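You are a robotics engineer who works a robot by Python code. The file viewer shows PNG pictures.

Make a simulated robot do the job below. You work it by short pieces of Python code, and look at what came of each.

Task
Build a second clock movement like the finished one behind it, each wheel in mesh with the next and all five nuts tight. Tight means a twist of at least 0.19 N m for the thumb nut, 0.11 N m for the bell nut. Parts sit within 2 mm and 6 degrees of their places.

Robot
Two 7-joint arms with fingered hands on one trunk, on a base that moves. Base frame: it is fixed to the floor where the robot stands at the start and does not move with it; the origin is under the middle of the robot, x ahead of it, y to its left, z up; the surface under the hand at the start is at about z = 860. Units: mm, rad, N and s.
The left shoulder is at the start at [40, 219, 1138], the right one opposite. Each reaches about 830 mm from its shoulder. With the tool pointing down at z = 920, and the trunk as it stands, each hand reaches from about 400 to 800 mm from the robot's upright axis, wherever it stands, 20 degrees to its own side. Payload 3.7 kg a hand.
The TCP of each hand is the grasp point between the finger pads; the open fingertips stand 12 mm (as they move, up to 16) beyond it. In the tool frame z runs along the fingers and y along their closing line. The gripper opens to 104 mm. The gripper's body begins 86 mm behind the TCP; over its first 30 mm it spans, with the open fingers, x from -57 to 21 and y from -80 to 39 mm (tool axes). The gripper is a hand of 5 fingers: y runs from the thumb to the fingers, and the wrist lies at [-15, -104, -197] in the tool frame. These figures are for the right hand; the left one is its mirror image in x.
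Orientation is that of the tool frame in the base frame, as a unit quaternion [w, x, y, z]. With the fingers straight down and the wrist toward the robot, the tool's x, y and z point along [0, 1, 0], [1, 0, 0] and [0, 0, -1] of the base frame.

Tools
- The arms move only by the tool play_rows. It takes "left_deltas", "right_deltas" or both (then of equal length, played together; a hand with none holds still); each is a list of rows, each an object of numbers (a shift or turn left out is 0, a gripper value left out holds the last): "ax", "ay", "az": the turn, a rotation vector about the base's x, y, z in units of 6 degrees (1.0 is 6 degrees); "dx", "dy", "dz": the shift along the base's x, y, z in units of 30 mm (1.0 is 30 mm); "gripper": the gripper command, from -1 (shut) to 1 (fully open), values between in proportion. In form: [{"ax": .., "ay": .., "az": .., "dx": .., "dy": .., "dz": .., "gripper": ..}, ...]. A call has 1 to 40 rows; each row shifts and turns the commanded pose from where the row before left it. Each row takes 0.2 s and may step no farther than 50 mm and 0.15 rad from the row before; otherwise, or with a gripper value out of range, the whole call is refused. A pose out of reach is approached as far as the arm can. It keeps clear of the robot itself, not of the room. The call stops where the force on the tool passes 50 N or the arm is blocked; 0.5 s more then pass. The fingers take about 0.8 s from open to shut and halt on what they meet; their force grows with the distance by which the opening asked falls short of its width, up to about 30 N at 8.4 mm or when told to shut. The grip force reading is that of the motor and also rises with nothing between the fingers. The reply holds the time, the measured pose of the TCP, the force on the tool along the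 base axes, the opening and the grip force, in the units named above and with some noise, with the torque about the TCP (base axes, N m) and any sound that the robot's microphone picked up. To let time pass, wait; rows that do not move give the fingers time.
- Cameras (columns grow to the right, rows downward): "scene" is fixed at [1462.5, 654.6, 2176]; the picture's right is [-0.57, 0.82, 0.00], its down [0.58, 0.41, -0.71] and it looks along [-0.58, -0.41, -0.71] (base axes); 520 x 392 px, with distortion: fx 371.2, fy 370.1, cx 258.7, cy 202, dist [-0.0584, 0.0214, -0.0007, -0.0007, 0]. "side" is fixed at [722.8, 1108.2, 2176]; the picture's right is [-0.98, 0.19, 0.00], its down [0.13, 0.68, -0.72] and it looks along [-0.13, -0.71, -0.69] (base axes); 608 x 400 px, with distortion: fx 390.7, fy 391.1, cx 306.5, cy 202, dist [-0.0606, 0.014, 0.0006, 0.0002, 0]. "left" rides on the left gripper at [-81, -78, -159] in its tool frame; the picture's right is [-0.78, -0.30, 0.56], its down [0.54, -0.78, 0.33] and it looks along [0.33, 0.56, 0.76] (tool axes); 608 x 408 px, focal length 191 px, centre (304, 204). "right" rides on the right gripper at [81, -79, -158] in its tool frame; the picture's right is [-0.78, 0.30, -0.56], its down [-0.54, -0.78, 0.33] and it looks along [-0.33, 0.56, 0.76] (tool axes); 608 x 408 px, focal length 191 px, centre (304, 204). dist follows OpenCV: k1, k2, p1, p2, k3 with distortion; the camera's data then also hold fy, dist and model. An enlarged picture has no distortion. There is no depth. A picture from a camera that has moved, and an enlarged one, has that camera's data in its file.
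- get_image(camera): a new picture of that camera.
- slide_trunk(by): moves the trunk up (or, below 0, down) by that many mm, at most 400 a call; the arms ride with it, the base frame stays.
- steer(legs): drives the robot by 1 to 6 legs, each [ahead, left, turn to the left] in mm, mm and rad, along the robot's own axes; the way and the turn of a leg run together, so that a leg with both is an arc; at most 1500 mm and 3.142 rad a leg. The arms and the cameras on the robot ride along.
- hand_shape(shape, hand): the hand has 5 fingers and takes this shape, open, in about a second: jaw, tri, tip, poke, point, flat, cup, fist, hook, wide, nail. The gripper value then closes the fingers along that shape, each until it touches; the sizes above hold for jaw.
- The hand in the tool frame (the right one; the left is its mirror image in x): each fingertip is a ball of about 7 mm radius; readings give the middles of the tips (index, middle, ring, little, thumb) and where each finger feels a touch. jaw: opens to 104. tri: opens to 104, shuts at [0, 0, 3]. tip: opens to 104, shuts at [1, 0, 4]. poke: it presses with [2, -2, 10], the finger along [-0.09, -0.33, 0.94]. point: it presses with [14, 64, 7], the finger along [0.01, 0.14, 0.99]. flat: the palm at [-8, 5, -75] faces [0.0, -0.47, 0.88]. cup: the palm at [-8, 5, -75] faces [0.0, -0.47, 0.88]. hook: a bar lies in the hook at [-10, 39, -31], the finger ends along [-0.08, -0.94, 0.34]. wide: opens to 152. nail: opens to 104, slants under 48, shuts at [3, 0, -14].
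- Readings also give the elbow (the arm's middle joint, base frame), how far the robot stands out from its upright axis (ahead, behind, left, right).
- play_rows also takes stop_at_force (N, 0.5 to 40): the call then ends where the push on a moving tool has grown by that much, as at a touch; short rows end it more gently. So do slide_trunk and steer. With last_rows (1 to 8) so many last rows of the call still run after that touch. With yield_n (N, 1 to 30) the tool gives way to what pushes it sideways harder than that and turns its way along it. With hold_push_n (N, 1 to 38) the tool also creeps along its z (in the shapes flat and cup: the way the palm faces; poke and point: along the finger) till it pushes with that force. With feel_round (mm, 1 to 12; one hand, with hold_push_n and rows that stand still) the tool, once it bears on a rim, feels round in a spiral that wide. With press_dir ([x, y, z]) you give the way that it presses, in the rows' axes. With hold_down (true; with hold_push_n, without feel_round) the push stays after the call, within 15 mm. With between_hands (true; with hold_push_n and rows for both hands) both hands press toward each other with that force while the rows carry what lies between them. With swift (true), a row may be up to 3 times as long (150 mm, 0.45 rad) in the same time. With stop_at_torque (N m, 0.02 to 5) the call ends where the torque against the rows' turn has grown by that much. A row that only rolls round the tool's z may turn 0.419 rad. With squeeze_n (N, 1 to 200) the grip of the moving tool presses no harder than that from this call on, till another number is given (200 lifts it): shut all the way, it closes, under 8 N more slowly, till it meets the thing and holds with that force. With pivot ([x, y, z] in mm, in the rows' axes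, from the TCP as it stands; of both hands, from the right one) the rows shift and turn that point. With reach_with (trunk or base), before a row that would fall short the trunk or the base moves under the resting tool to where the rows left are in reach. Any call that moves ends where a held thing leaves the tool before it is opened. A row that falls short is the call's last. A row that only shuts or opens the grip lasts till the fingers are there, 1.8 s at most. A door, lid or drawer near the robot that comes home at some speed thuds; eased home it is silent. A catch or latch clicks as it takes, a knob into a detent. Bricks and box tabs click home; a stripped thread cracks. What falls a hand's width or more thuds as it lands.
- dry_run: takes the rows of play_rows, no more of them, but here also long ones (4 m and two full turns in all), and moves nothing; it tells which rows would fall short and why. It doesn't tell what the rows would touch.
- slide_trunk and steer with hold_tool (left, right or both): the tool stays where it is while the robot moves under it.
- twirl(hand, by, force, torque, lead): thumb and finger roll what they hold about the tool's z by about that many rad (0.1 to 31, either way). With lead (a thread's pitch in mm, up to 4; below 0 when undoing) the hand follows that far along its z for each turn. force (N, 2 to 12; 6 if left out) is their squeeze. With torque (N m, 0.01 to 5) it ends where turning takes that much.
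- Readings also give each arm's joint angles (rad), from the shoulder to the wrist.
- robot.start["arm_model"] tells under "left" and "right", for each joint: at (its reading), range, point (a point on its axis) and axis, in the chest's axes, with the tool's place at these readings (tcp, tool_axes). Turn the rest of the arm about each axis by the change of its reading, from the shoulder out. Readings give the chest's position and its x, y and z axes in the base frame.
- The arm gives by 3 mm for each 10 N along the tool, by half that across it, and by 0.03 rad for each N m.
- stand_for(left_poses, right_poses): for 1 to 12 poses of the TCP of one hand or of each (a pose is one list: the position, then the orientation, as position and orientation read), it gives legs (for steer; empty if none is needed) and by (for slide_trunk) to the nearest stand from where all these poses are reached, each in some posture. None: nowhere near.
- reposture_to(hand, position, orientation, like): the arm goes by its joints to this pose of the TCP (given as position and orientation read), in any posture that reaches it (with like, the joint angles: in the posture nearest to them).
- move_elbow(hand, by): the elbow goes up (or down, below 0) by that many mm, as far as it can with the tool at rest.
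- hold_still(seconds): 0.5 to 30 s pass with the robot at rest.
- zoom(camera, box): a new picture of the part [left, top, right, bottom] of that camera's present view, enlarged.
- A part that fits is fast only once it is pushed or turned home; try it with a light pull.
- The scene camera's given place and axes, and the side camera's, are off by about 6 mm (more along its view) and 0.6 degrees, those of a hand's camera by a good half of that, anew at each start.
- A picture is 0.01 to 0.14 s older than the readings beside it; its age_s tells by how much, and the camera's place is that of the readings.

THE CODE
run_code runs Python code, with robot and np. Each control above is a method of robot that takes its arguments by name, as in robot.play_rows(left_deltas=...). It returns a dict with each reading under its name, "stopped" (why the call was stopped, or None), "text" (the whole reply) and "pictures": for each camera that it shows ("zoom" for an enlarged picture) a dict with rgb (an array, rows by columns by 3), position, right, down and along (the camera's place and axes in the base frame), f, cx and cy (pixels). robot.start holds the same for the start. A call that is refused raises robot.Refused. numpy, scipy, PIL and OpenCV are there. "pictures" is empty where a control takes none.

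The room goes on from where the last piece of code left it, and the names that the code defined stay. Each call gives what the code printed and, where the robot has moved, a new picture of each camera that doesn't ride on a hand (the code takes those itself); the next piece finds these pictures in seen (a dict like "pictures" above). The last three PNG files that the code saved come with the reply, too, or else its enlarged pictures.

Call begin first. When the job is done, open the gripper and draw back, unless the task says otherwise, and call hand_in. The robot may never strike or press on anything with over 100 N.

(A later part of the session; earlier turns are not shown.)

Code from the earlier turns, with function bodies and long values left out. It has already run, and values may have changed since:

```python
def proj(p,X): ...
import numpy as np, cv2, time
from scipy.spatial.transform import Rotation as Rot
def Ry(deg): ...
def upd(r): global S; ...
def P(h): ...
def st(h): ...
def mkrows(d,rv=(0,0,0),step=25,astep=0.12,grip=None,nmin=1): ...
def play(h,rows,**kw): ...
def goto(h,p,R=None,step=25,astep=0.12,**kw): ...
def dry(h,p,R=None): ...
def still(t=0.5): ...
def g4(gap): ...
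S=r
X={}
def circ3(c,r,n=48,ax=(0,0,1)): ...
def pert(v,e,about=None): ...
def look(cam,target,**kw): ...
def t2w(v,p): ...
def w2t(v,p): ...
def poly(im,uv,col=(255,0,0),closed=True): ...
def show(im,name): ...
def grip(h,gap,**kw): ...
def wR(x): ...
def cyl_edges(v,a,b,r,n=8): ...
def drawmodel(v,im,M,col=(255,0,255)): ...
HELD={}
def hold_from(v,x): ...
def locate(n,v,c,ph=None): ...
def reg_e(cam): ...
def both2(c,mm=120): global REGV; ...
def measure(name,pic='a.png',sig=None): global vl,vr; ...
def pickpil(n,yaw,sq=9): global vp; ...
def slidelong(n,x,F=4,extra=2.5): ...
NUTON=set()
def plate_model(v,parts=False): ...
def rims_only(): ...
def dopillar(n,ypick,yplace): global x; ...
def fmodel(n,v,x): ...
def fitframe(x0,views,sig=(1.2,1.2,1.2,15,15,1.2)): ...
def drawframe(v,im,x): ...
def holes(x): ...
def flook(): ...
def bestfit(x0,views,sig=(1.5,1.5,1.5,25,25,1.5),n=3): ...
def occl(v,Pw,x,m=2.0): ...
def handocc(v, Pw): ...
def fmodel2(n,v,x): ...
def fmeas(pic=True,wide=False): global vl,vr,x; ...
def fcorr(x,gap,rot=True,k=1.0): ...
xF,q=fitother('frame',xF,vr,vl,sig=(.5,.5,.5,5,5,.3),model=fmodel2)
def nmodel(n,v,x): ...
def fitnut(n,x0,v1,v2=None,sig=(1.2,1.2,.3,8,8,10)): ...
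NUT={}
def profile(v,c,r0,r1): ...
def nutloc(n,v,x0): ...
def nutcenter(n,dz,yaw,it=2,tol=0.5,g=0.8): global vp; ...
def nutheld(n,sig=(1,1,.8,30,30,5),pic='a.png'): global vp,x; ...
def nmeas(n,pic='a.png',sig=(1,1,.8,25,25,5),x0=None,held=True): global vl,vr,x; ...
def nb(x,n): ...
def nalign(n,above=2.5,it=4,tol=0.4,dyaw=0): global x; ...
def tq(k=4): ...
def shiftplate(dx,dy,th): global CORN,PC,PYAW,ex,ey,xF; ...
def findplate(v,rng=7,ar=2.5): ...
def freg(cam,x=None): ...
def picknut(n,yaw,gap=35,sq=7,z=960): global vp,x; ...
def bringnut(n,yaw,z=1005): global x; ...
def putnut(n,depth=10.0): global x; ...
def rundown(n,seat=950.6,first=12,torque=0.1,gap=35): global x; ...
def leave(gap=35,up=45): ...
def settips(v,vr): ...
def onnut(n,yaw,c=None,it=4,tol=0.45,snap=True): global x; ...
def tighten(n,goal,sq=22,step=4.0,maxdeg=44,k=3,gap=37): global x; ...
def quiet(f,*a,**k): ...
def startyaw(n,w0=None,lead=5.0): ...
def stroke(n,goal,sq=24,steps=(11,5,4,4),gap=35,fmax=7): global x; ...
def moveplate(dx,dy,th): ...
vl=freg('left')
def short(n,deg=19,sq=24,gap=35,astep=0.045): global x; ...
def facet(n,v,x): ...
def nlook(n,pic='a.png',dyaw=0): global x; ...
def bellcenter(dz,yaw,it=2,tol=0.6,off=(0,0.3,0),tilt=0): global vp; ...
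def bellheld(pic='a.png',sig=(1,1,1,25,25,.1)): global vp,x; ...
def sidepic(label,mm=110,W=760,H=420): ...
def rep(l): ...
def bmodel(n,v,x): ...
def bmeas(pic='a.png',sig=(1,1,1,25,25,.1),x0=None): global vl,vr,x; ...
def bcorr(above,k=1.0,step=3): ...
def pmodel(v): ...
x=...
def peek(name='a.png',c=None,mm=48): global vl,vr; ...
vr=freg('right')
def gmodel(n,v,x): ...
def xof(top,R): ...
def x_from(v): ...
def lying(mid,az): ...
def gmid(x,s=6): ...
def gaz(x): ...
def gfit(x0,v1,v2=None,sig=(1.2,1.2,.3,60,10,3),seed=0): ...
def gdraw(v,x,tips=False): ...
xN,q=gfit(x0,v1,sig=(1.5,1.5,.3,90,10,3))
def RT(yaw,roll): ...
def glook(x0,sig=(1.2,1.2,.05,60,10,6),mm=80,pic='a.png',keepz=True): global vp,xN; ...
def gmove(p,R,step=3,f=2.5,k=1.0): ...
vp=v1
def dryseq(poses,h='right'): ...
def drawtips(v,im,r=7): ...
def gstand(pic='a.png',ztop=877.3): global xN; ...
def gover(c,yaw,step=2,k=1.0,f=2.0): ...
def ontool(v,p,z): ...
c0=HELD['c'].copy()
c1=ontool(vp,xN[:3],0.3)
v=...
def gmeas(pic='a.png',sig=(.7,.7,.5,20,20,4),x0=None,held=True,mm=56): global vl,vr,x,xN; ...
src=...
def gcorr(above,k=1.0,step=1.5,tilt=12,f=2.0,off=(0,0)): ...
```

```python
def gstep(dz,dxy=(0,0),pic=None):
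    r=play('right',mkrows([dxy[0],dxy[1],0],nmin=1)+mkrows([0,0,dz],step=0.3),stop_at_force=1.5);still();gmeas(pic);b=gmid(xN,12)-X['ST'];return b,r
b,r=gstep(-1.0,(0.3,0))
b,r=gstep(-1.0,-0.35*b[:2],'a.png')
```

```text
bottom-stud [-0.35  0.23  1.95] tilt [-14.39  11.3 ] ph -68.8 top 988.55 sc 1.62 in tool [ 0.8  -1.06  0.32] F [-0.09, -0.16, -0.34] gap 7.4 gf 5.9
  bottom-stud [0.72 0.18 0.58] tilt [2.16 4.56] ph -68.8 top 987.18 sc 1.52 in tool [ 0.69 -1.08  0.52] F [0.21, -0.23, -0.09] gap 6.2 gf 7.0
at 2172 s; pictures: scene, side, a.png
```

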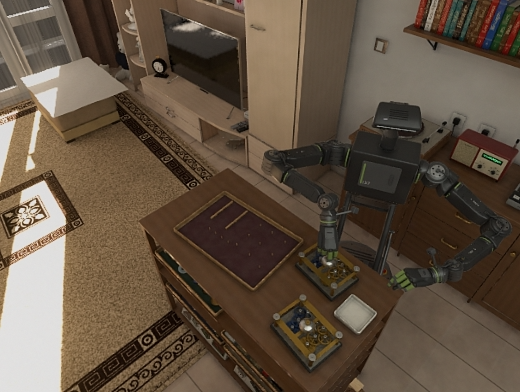

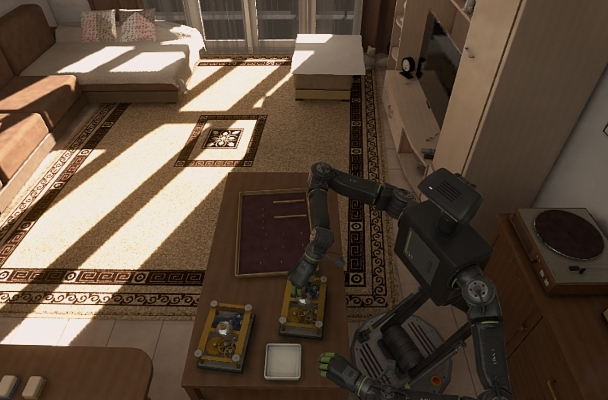

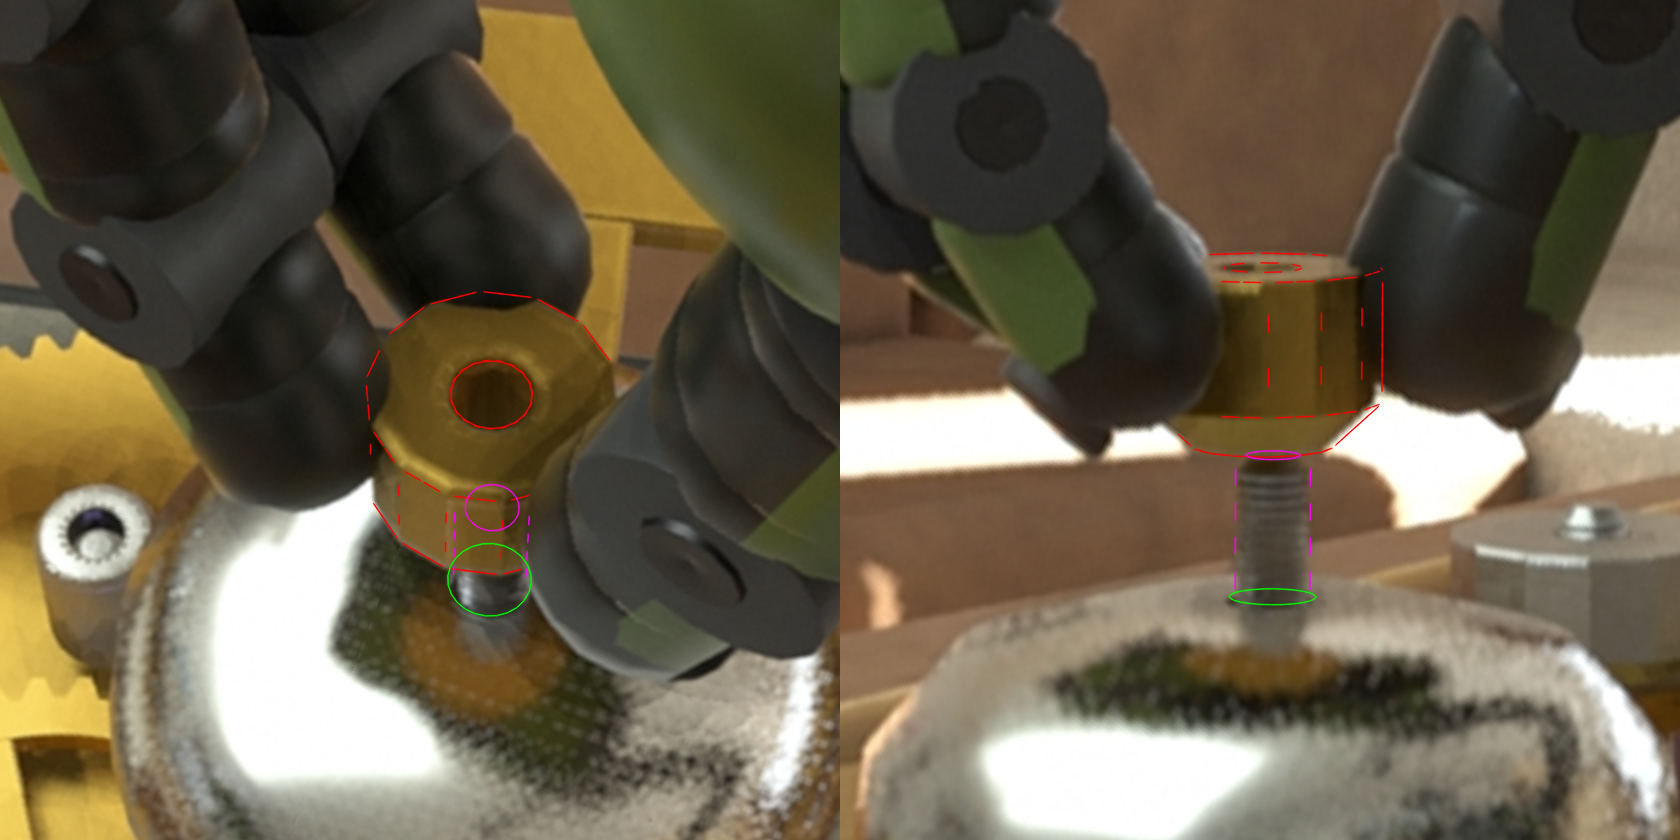

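```python
b,r=gstep(-1.2,(-0.3,-0.1),'a.png');print(S.get('right_touch'))
```

```text
bottom-stud [-0.01 -0.13 -0.5 ] tilt [-0.84 12.96] ph -70.2 top 986.10 sc 1.48 in tool [ 0.64 -0.9   0.57] F [0.23, -0.11, -0.58] gap 6.2 gf 7.6
[[5.1, 6.6, 3.7], [-5.2, 5.6, 4.4], None, None, [-0.4, -8.6, 3.1]]
at 2174 s; pictures: scene, side, a.png
```

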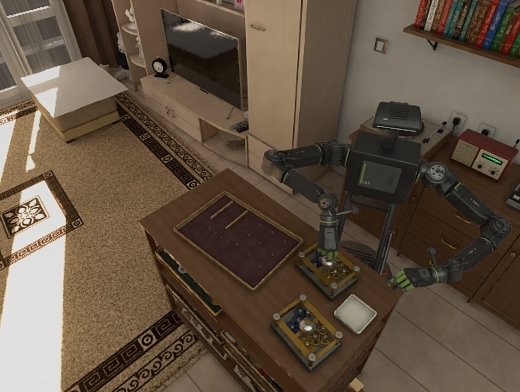

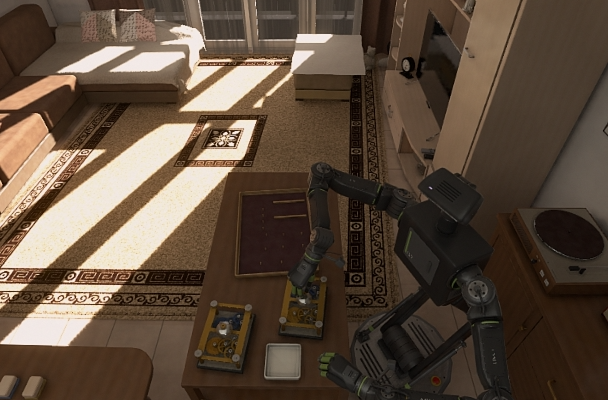

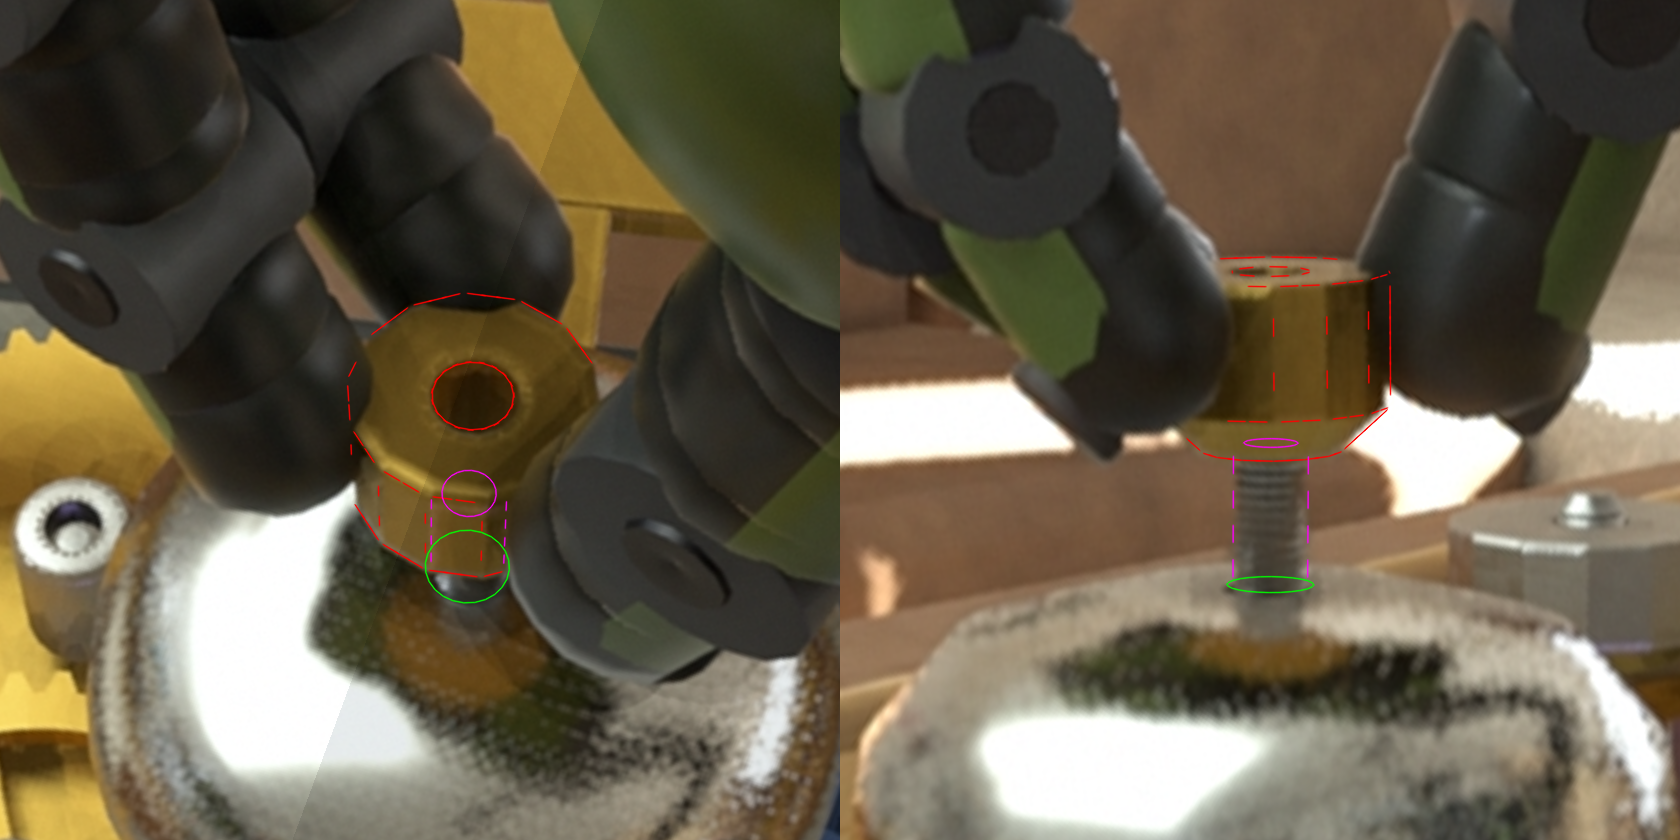

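```python
for i in range(6):
    b,r=gstep(-1.3,(0,0),'a.png')
    if r['stopped'] or np.linalg.norm(xN[3:5])>60 or np.linalg.norm(b[:2])>0.9 or S['right_mean force'][2]>1.0 or b[2]<-7.5: break
print(S.get('right_touch'));st('right')
```

```text
bottom-stud [ 0.12 -0.19 -1.27] tilt [-8.17 87.94] ph -72.2 top 985.28 sc 1.27 in tool [ 0.81 -0.52 -0.75] F [-0.26, 0.19, -0.52] gap 4.8 gf 5.3
[[5.8, 6.8, 3.8], [-4.9, 4.5, 8.9], None, None, [0.1, -6.5, 3.1]]
right p [592.7 353.5 984.4] yaw 34.8 zaxis [-0.009, 0.009, -1.0] F [-0.26, 0.19, -0.52] T [0.0, 0.01, 0.0] gap 4.8 gf 5.3 t 2175.9
at 2176 s; pictures: scene, side, a.png
```

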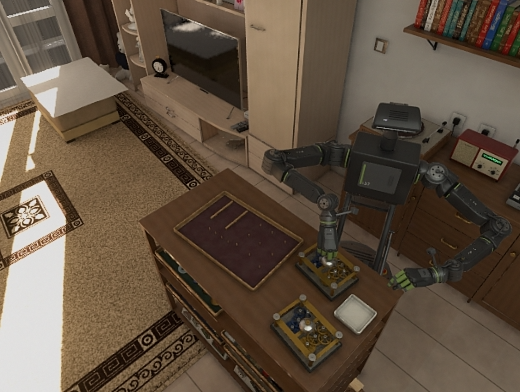

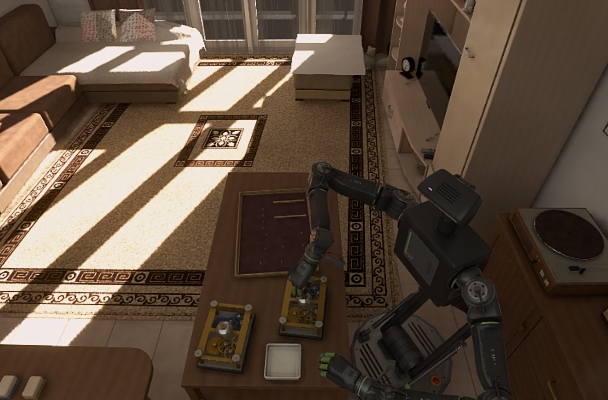

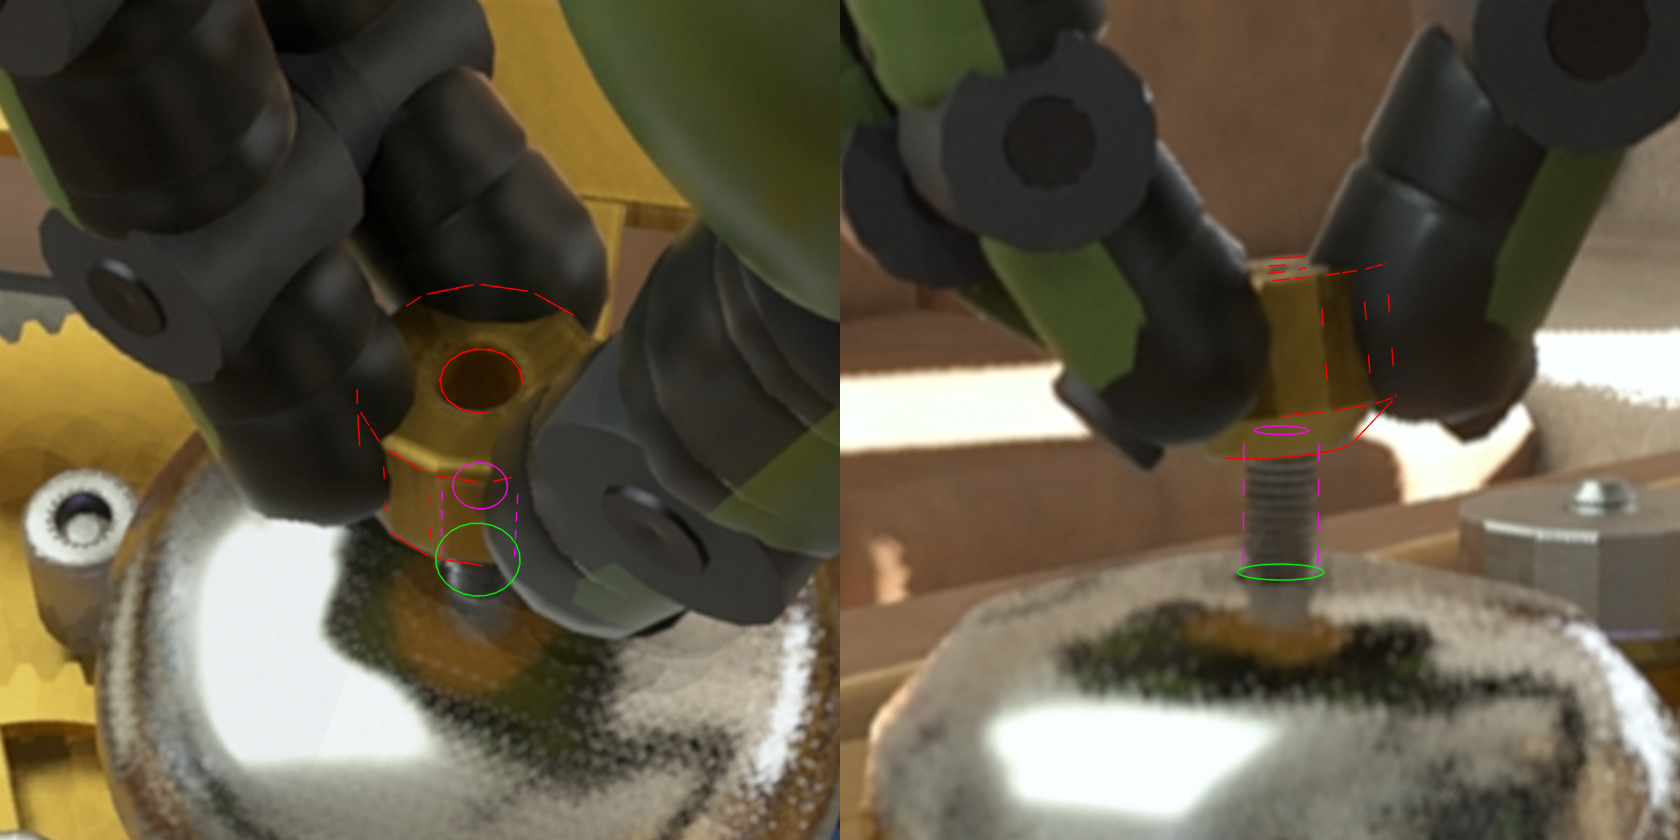

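```python
r=robot.get_image(camera='left');print(r['text'][:60])
peek('a.png',c=X['ST']+[0,0,4],mm=44)
print(S['right_fingertips'],S['time'])
r=robot.get_image(camera='left');print({k:r[k] for k in r if k.startswith('right_f') or k in('right_touch','time','right_position')})
```

```text
taken
  stud in tool [ 1.42 -1.41  9.97] F [-0.26, 0.19, -0.52] gap 4.8 gf 5.3 tips [8.0, 7.0, 3.9] [-0.2, -10.2, 1.6] touch [[5.8, 6.8, 3.8], [-4.9, 4.5, 8.9], None, None, [0.1, -6.5, 3.1]]
[[8.0, 7.0, 3.9], [-8.3, 6.9, 2.8], [-26.0, -3.6, -66.2], [-37.6, -4.9, -69.9], [-0.2, -10.2, 1.6]] 2175.9
{}
at 2176 s; pictures: a.png
```

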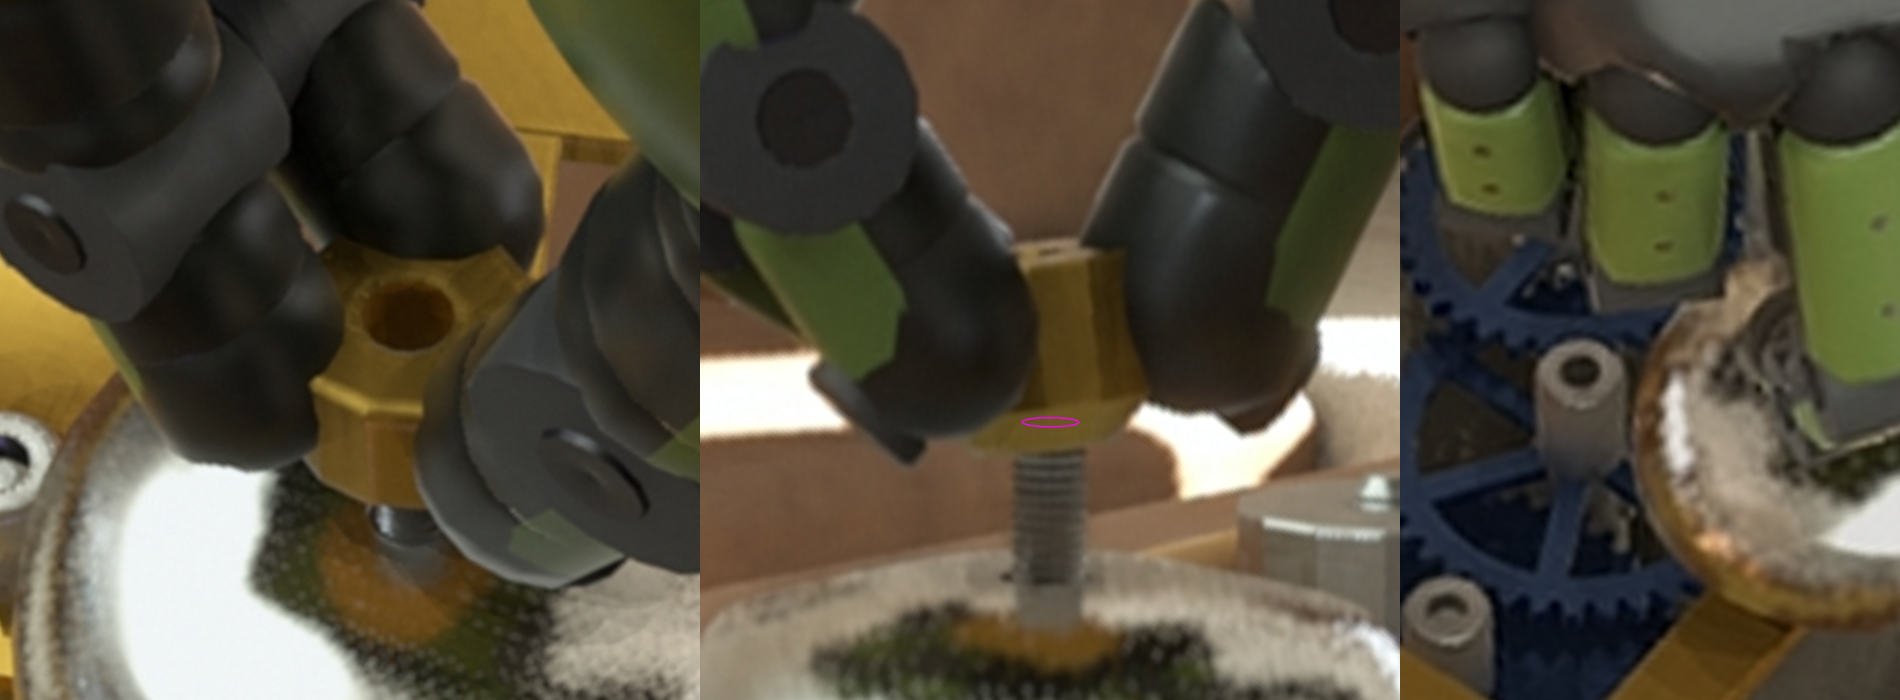

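```python
upd(robot.play_rows(right_deltas=[{'dz':0.0}]*4,squeeze_n=2));print(S['right_fingertips'],S['right_finger_gap'],S['right_finger_force'],S.get('right_touch'))
still();gmeas(sig=(.7,.7,.7,40,40,4));print(S['right_fingertips'],S.get('right_touch'))
```

```text
[[8.5, 6.9, 3.9], [-9.2, 6.5, 4.4], [-25.5, -6.4, -60.7], [-35.9, -6.9, -67.4], [-1.9, -9.8, 2.6]] 2.3 2.3 [[6.8, 5.8, 3.6], [-6.3, 5.0, 6.1], None, None, [-0.6, -6.5, 2.1]]
  bottom-stud [ 0.23 -1.01 -1.18] tilt [-90.94  77.92] ph -69.7 top 985.33 sc 1.27 in tool [ 0.98 -0.4  -0.83] F [-0.51, -0.4, -0.21] gap 2.2 gf 2.2
[[8.5, 6.9, 3.9], [-9.2, 6.5, 4.4], [-25.1, -5.3, -60.7], [-36.4, -7.6, -65.2], [-1.9, -9.8, 2.6]] [[6.8, 4.4, 4.4], [-6.2, 4.7, 5.8], None, None, [-0.8, -6.6, 3.4]]
at 2178 s; pictures: scene, side, a.png
```

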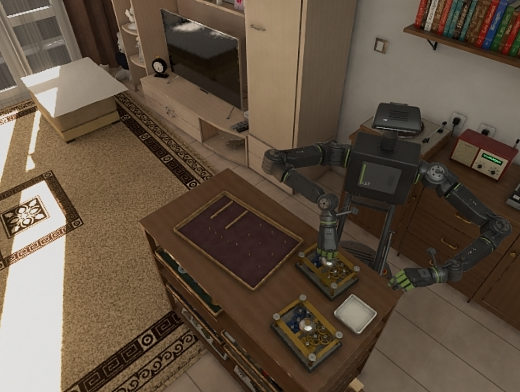

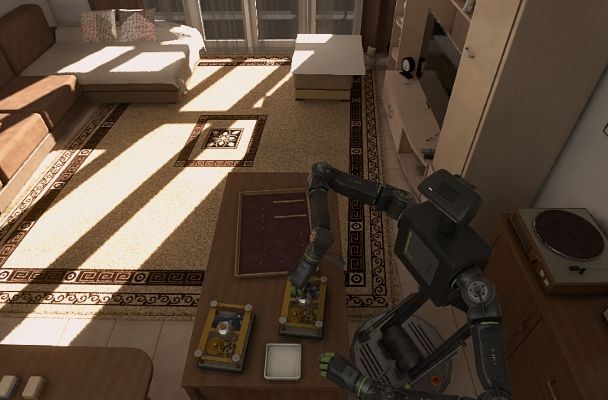

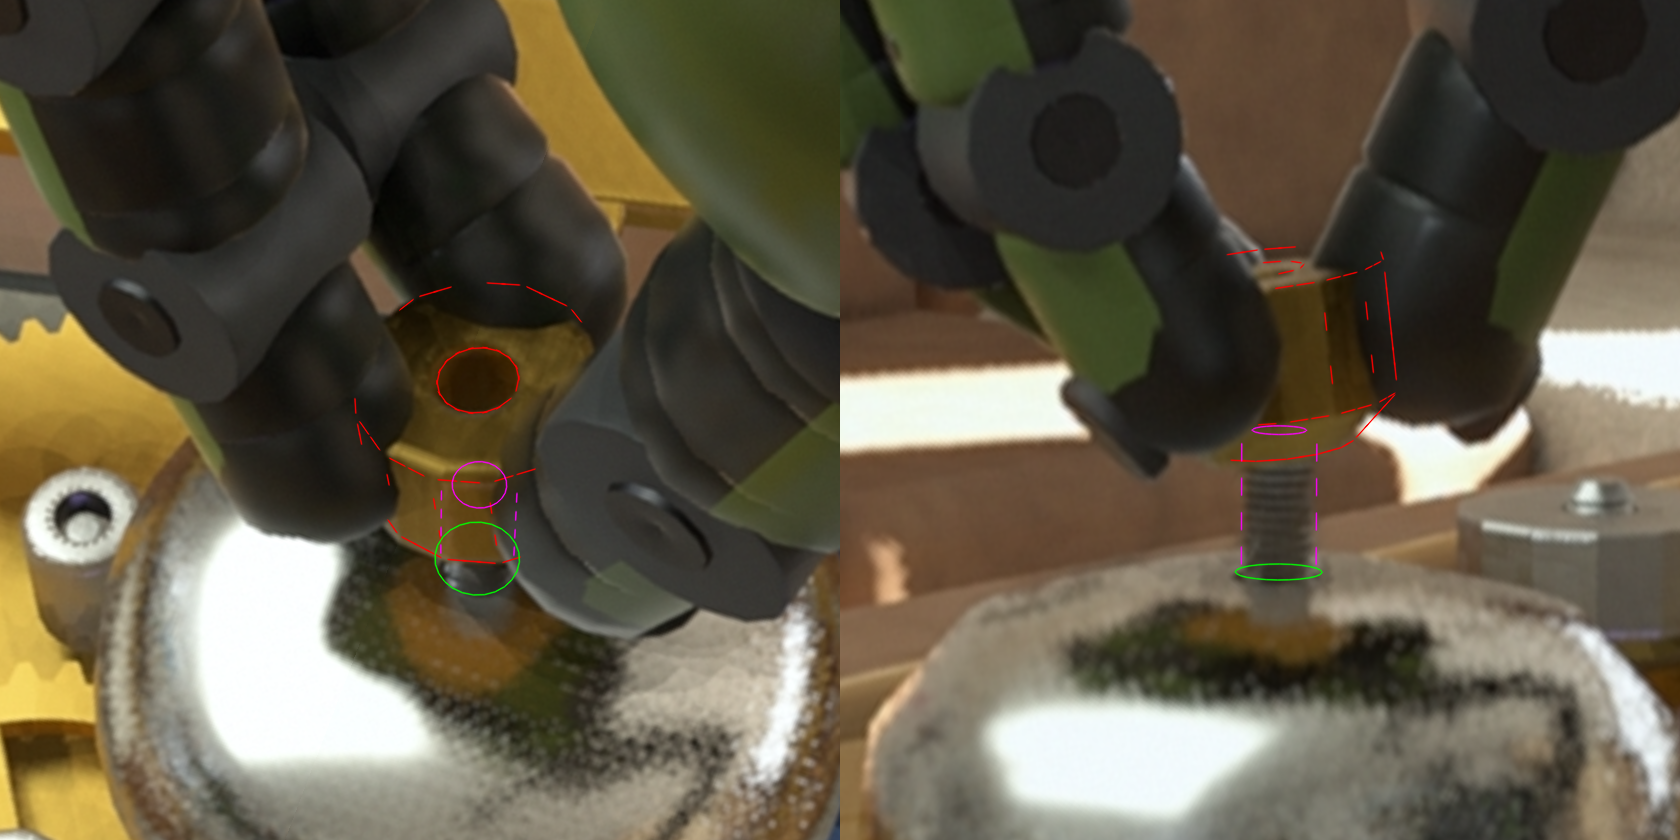

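```python
upd(robot.play_rows(right_deltas=[{'gripper':g4(7.5)}],squeeze_n=6));print(S['right_fingertips'],S['right_finger_gap'],S['right_finger_force'],S.get('right_touch'))
still();gmeas(sig=(.7,.7,.9,50,50,4));print(S['right_fingertips'],S.get('right_touch'))
```

```text
[[9.0, 9.9, 5.2], [-8.5, 8.2, 3.4], [-25.1, -5.3, -60.7], [-36.4, -7.6, -65.2], [-1.4, -13.0, 2.7]] 5.5 0.0 [None, None, None, None, [-0.2, -8.2, 4.5]]
  bottom-stud [ 0.94 -0.54 -0.37] tilt [-30.76  89.41] ph -69.6 top 986.18 sc 0.85 in tool [ 0.23  0.21 -1.66] F [-0.48, -0.29, 0.2] gap 5.6 gf 0.1
[[9.0, 9.9, 5.2], [-8.5, 8.2, 3.4], [-25.1, -5.3, -60.7], [-36.4, -7.6, -65.2], [-1.4, -13.0, 2.7]] [None, None, None, None, [-1.0, -8.0, 5.1]]
at 2179 s; pictures: scene, side, a.png
```

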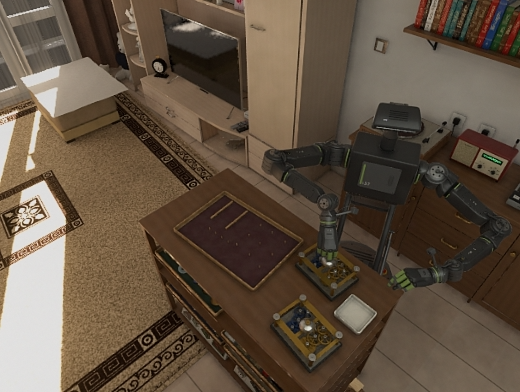

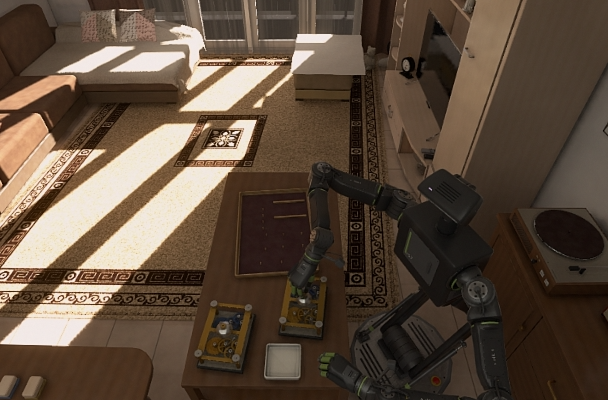

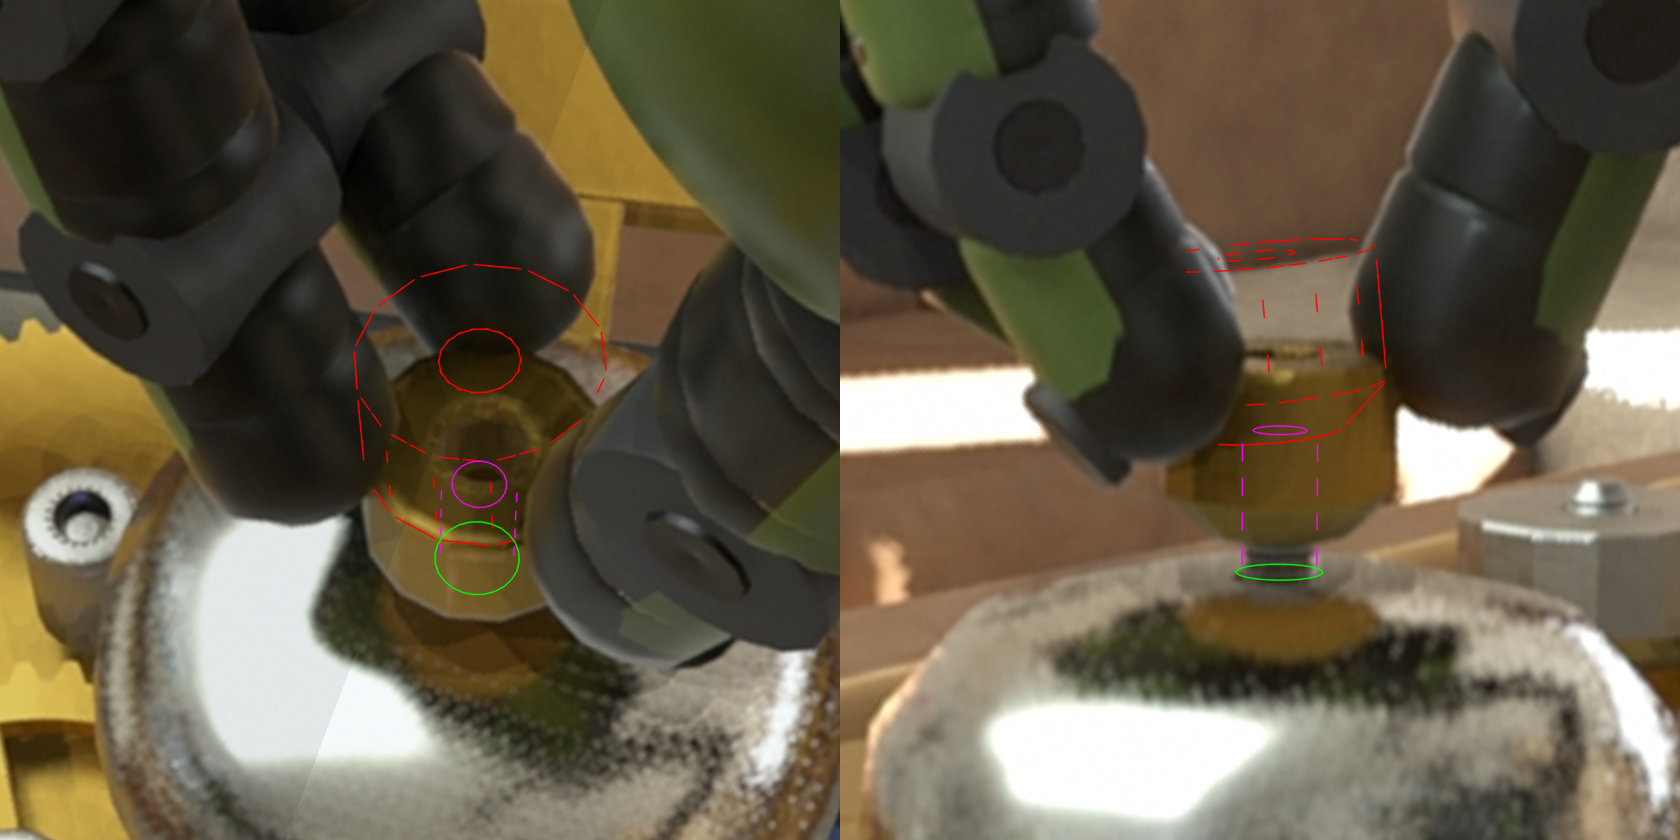

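```python
grip('right',26);play('right',mkrows([0,0,14],step=2)+mkrows([0,0,16],step=5),stop_at_force=4);still()
NUTON.add('ST')
x0=np.r_[X['ST'][:2],979.6,0,0,xN[5]];gmeas(x0=x0,held=False,sig=(.4,.4,.9,20,20,8));st('right')
```

```text
bottom-stud [-0.38 -0.03 -6.86] tilt [5.26 1.29] ph -67.2 top 979.74 sc 1.57 in tool [ 0.18 -0.92 35.15] F [-0.14, -0.21, 0.02] gap 26.2 gf 0.1
right p [ 591.7  352.3 1014.5] yaw 34.8 zaxis [-0.009, 0.009, -1.0] F [-0.14, -0.21, 0.02] T [0.02, 0.0, 0.03] gap 26.2 gf 0.1 t 2183.0
at 2183 s; pictures: scene, side, a.png
```

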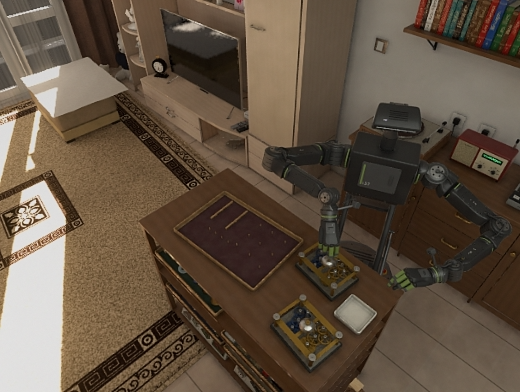

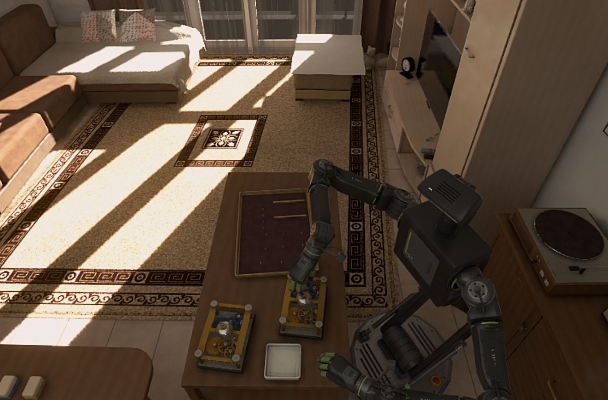

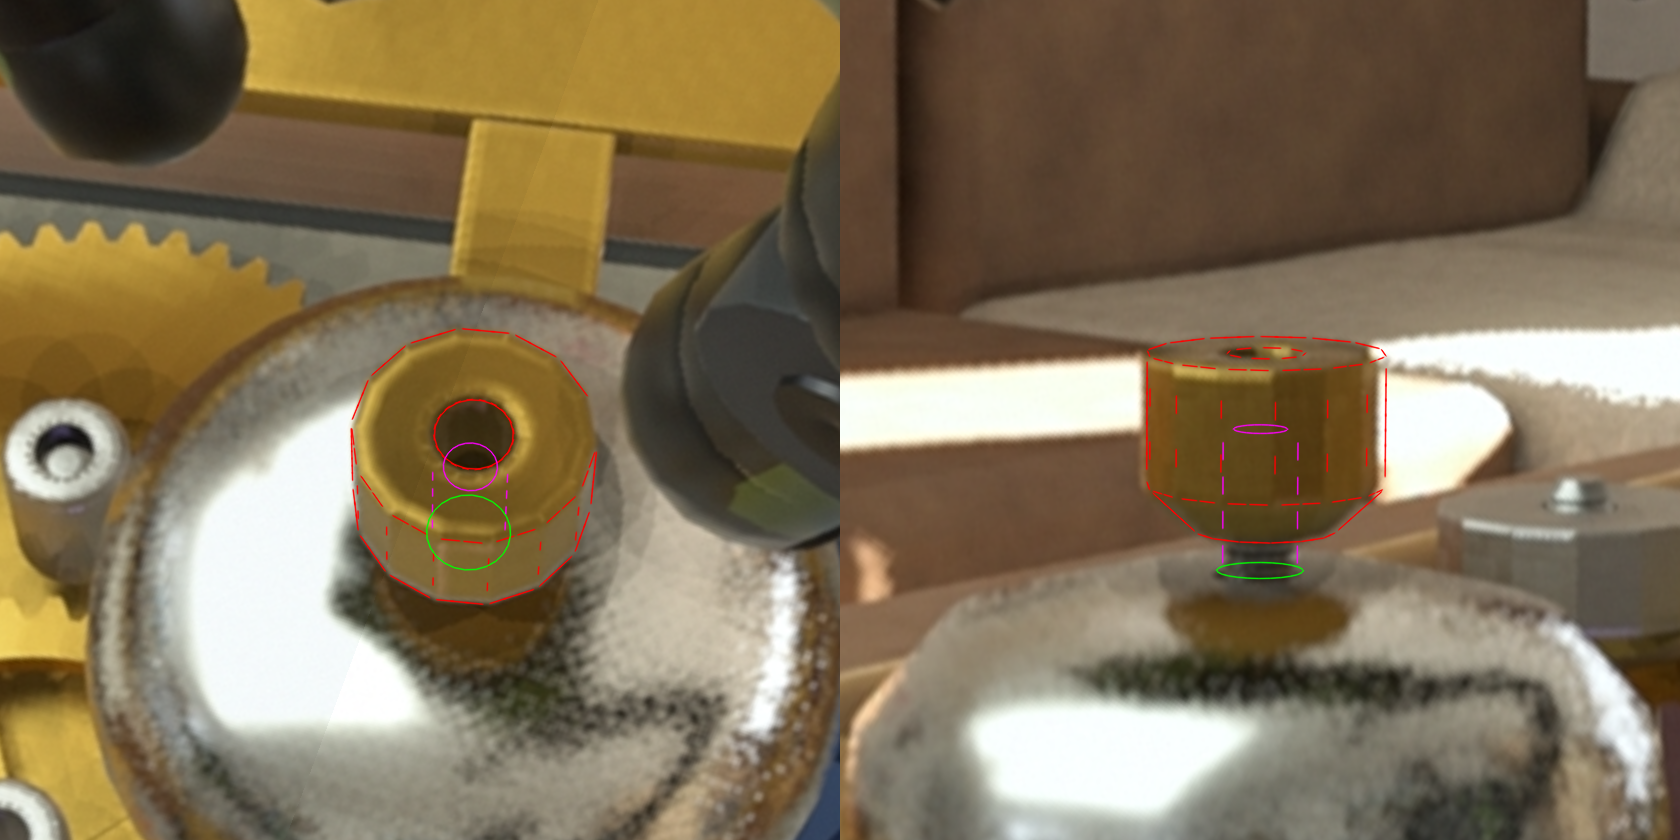

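```python
src='''
def bn(pic='a.png',dph=0,dz=0,sig=(.3,.3,.6,6,6,7)):
    x0=NUT['bellnut'].copy();x0[3:5]=0;x0[5]+=dph;x0[2]+=dz;x0[:2]=(x0[:2]+X['ST'][:2])/2;NUT['bellnut']=gmeas(pic,sig=sig,x0=x0,held=False).copy();return NUT['bellnut']
def bon(c,yaw,step=1.0,k=0.8,pic='a.png'):
    """open pinch to the place where the nut's top lies at c in the tool"""
    R=Ry(yaw);top=np.r_[(NUT['bellnut'][:2]+X['ST'][:2])/2,NUT['bellnut'][2]];d=top-R@np.array(c,float)-vr['pt'];rv=Rot.from_matrix(R@vr['Rt'].T).as_rotvec()
    if np.linalg.norm(rv)<0.012: rv=np.zeros(3)
    if np.linalg.norm(d)<1.5: d=d*k
    print('  move',d,rv*1000);play('right',mkrows(d,rv,step,0.06,nmin=2),stop_at_force=2.5);still();return bn(pic)
'''
open('lib39.py','w').write(src);exec(src)
NUT['bellnut']=xN.copy()
upd(robot.hand_shape(shape='tip',hand='right'));grip('right',27);still();bn(None)
bon((0.3,-0.6,15),35,step=5,pic=None);bon((0.3,-0.6,3),35,step=2,pic=None);bon((0.3,-0.6,0.5),35,step=.6);print(S['right_fingertips'])
```

```text
bottom-stud [-0.32 -0.16 -6.89] tilt [ 3.2  -0.57] ph -68.1 top 979.71 sc 1.55 in tool [ 0.11 -0.86 35.31] F [0.31, -0.07, -0.23] gap 27.2 gf 0.1
  move [ -0.21   0.12 -20.31] [-9.32 -7.74  0.65]
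  bottom-stud [-0.27 -0.16 -6.91] tilt [2.2  3.87] ph -67.0 top 979.69 sc 1.61 in tool [-0.04 -1.13 14.16] F [-0.37, -0.1, -0.11] gap 27.2 gf 0.1
  move [ -0.19  -0.46 -11.16] [0. 0. 0.]
  bottom-stud [-0.35 -0.11 -6.9 ] tilt [1.39 7.07] ph -65.3 top 979.70 sc 1.54 in tool [ 1.11 -1.39  2.98] F [0.19, -0.14, -0.43] gap 27.2 gf 0.1
  move [-0.98  0.28 -2.48] [0. 0. 0.]
  bottom-stud [-0.29 -0.16 -6.95] tilt [1.64 4.31] ph -65.8 top 979.65 sc 1.55 in tool [ 1.04 -0.04  0.7 ] F [-0.12, 0.13, -0.03] gap 27.2 gf 0.0
[[1.3, 20.1, 4.1], [-9.1, -4.2, -47.0], [-24.6, -7.1, -54.7], [-35.7, -8.3, -60.9], [0.4, -22.2, 3.1]]
at 2192 s; pictures: scene, side, a.png
```

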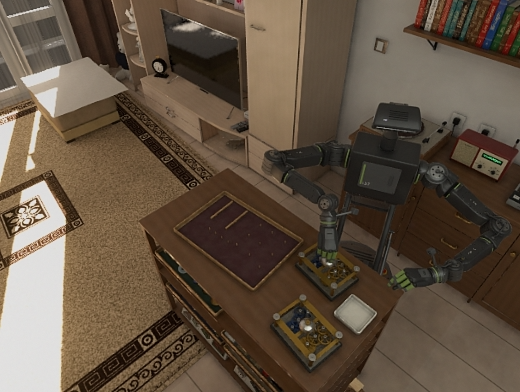

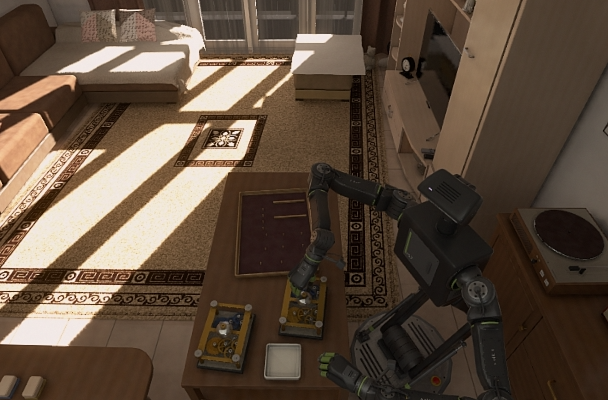

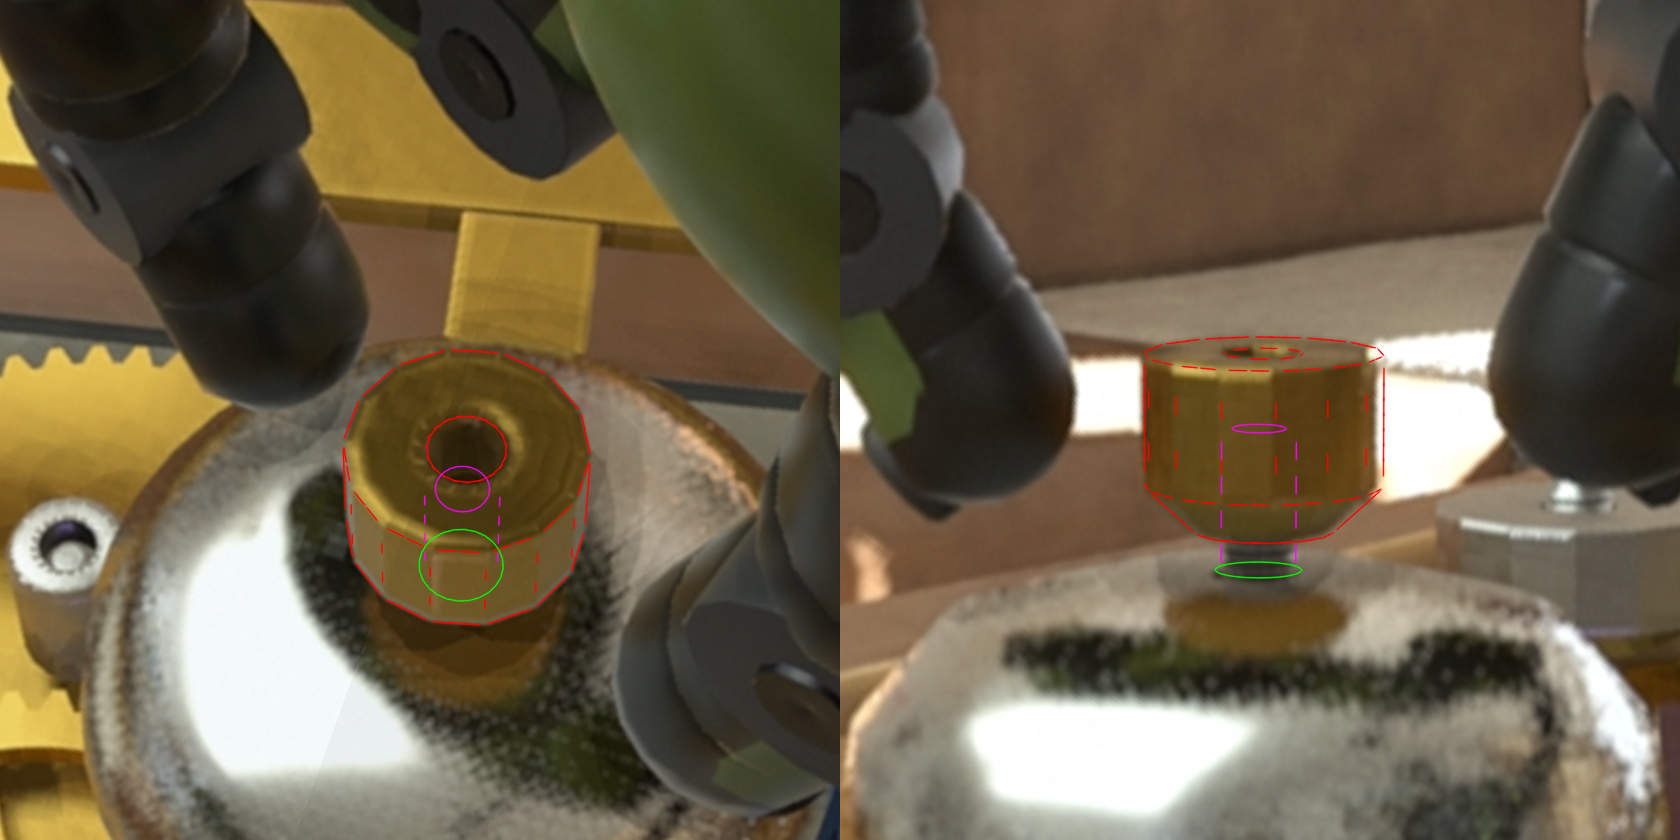

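```python
bon((0.6,-0.8,0.5),35,step=.5,k=0.6,pic=None)
r=upd(robot.twirl(hand='right',by=6.3,force=4,torque=0.05,lead=0.8));still();st('right')
bn(dz=-0.6,sig=(.3,.3,.8,8,8,9));print(S['right_fingertips'])
```

```text
move [ 0.29  0.53 -0.12] [0. 0. 0.]
  bottom-stud [-0.39 -0.12 -6.86] tilt [1.23 7.64] ph -65.6 top 979.74 sc 1.54 in tool [ 1.01 -1.34  1.65] F [-0.2, 0.29, 0.43] gap 27.2 gf 0.0
  >> fingers rolled: 6.266
  >> strokes: 9
right p [590.9 352.3 980.4] yaw 34.8 zaxis [-0.002, 0.001, -1.0] F [0.02, 0.32, 0.41] T [0.0, 0.02, 0.0] gap 18.7 gf 0.1 t 2214.7
  bottom-stud [-0.19 -0.13 -8.16] tilt [ 3.59 -3.26] ph -59.5 top 978.44 sc 1.65 in tool [ 0.5  -1.06  2.36] F [0.02, 0.32, 0.41] gap 18.7 gf 0.1
[[0.2, 17.9, 4.0], [-9.2, -3.1, -46.8], [-24.9, -6.9, -54.7], [-36.2, -8.5, -61.7], [-0.5, -18.8, 3.7]]
at 2215 s; pictures: scene, side, a.png
```

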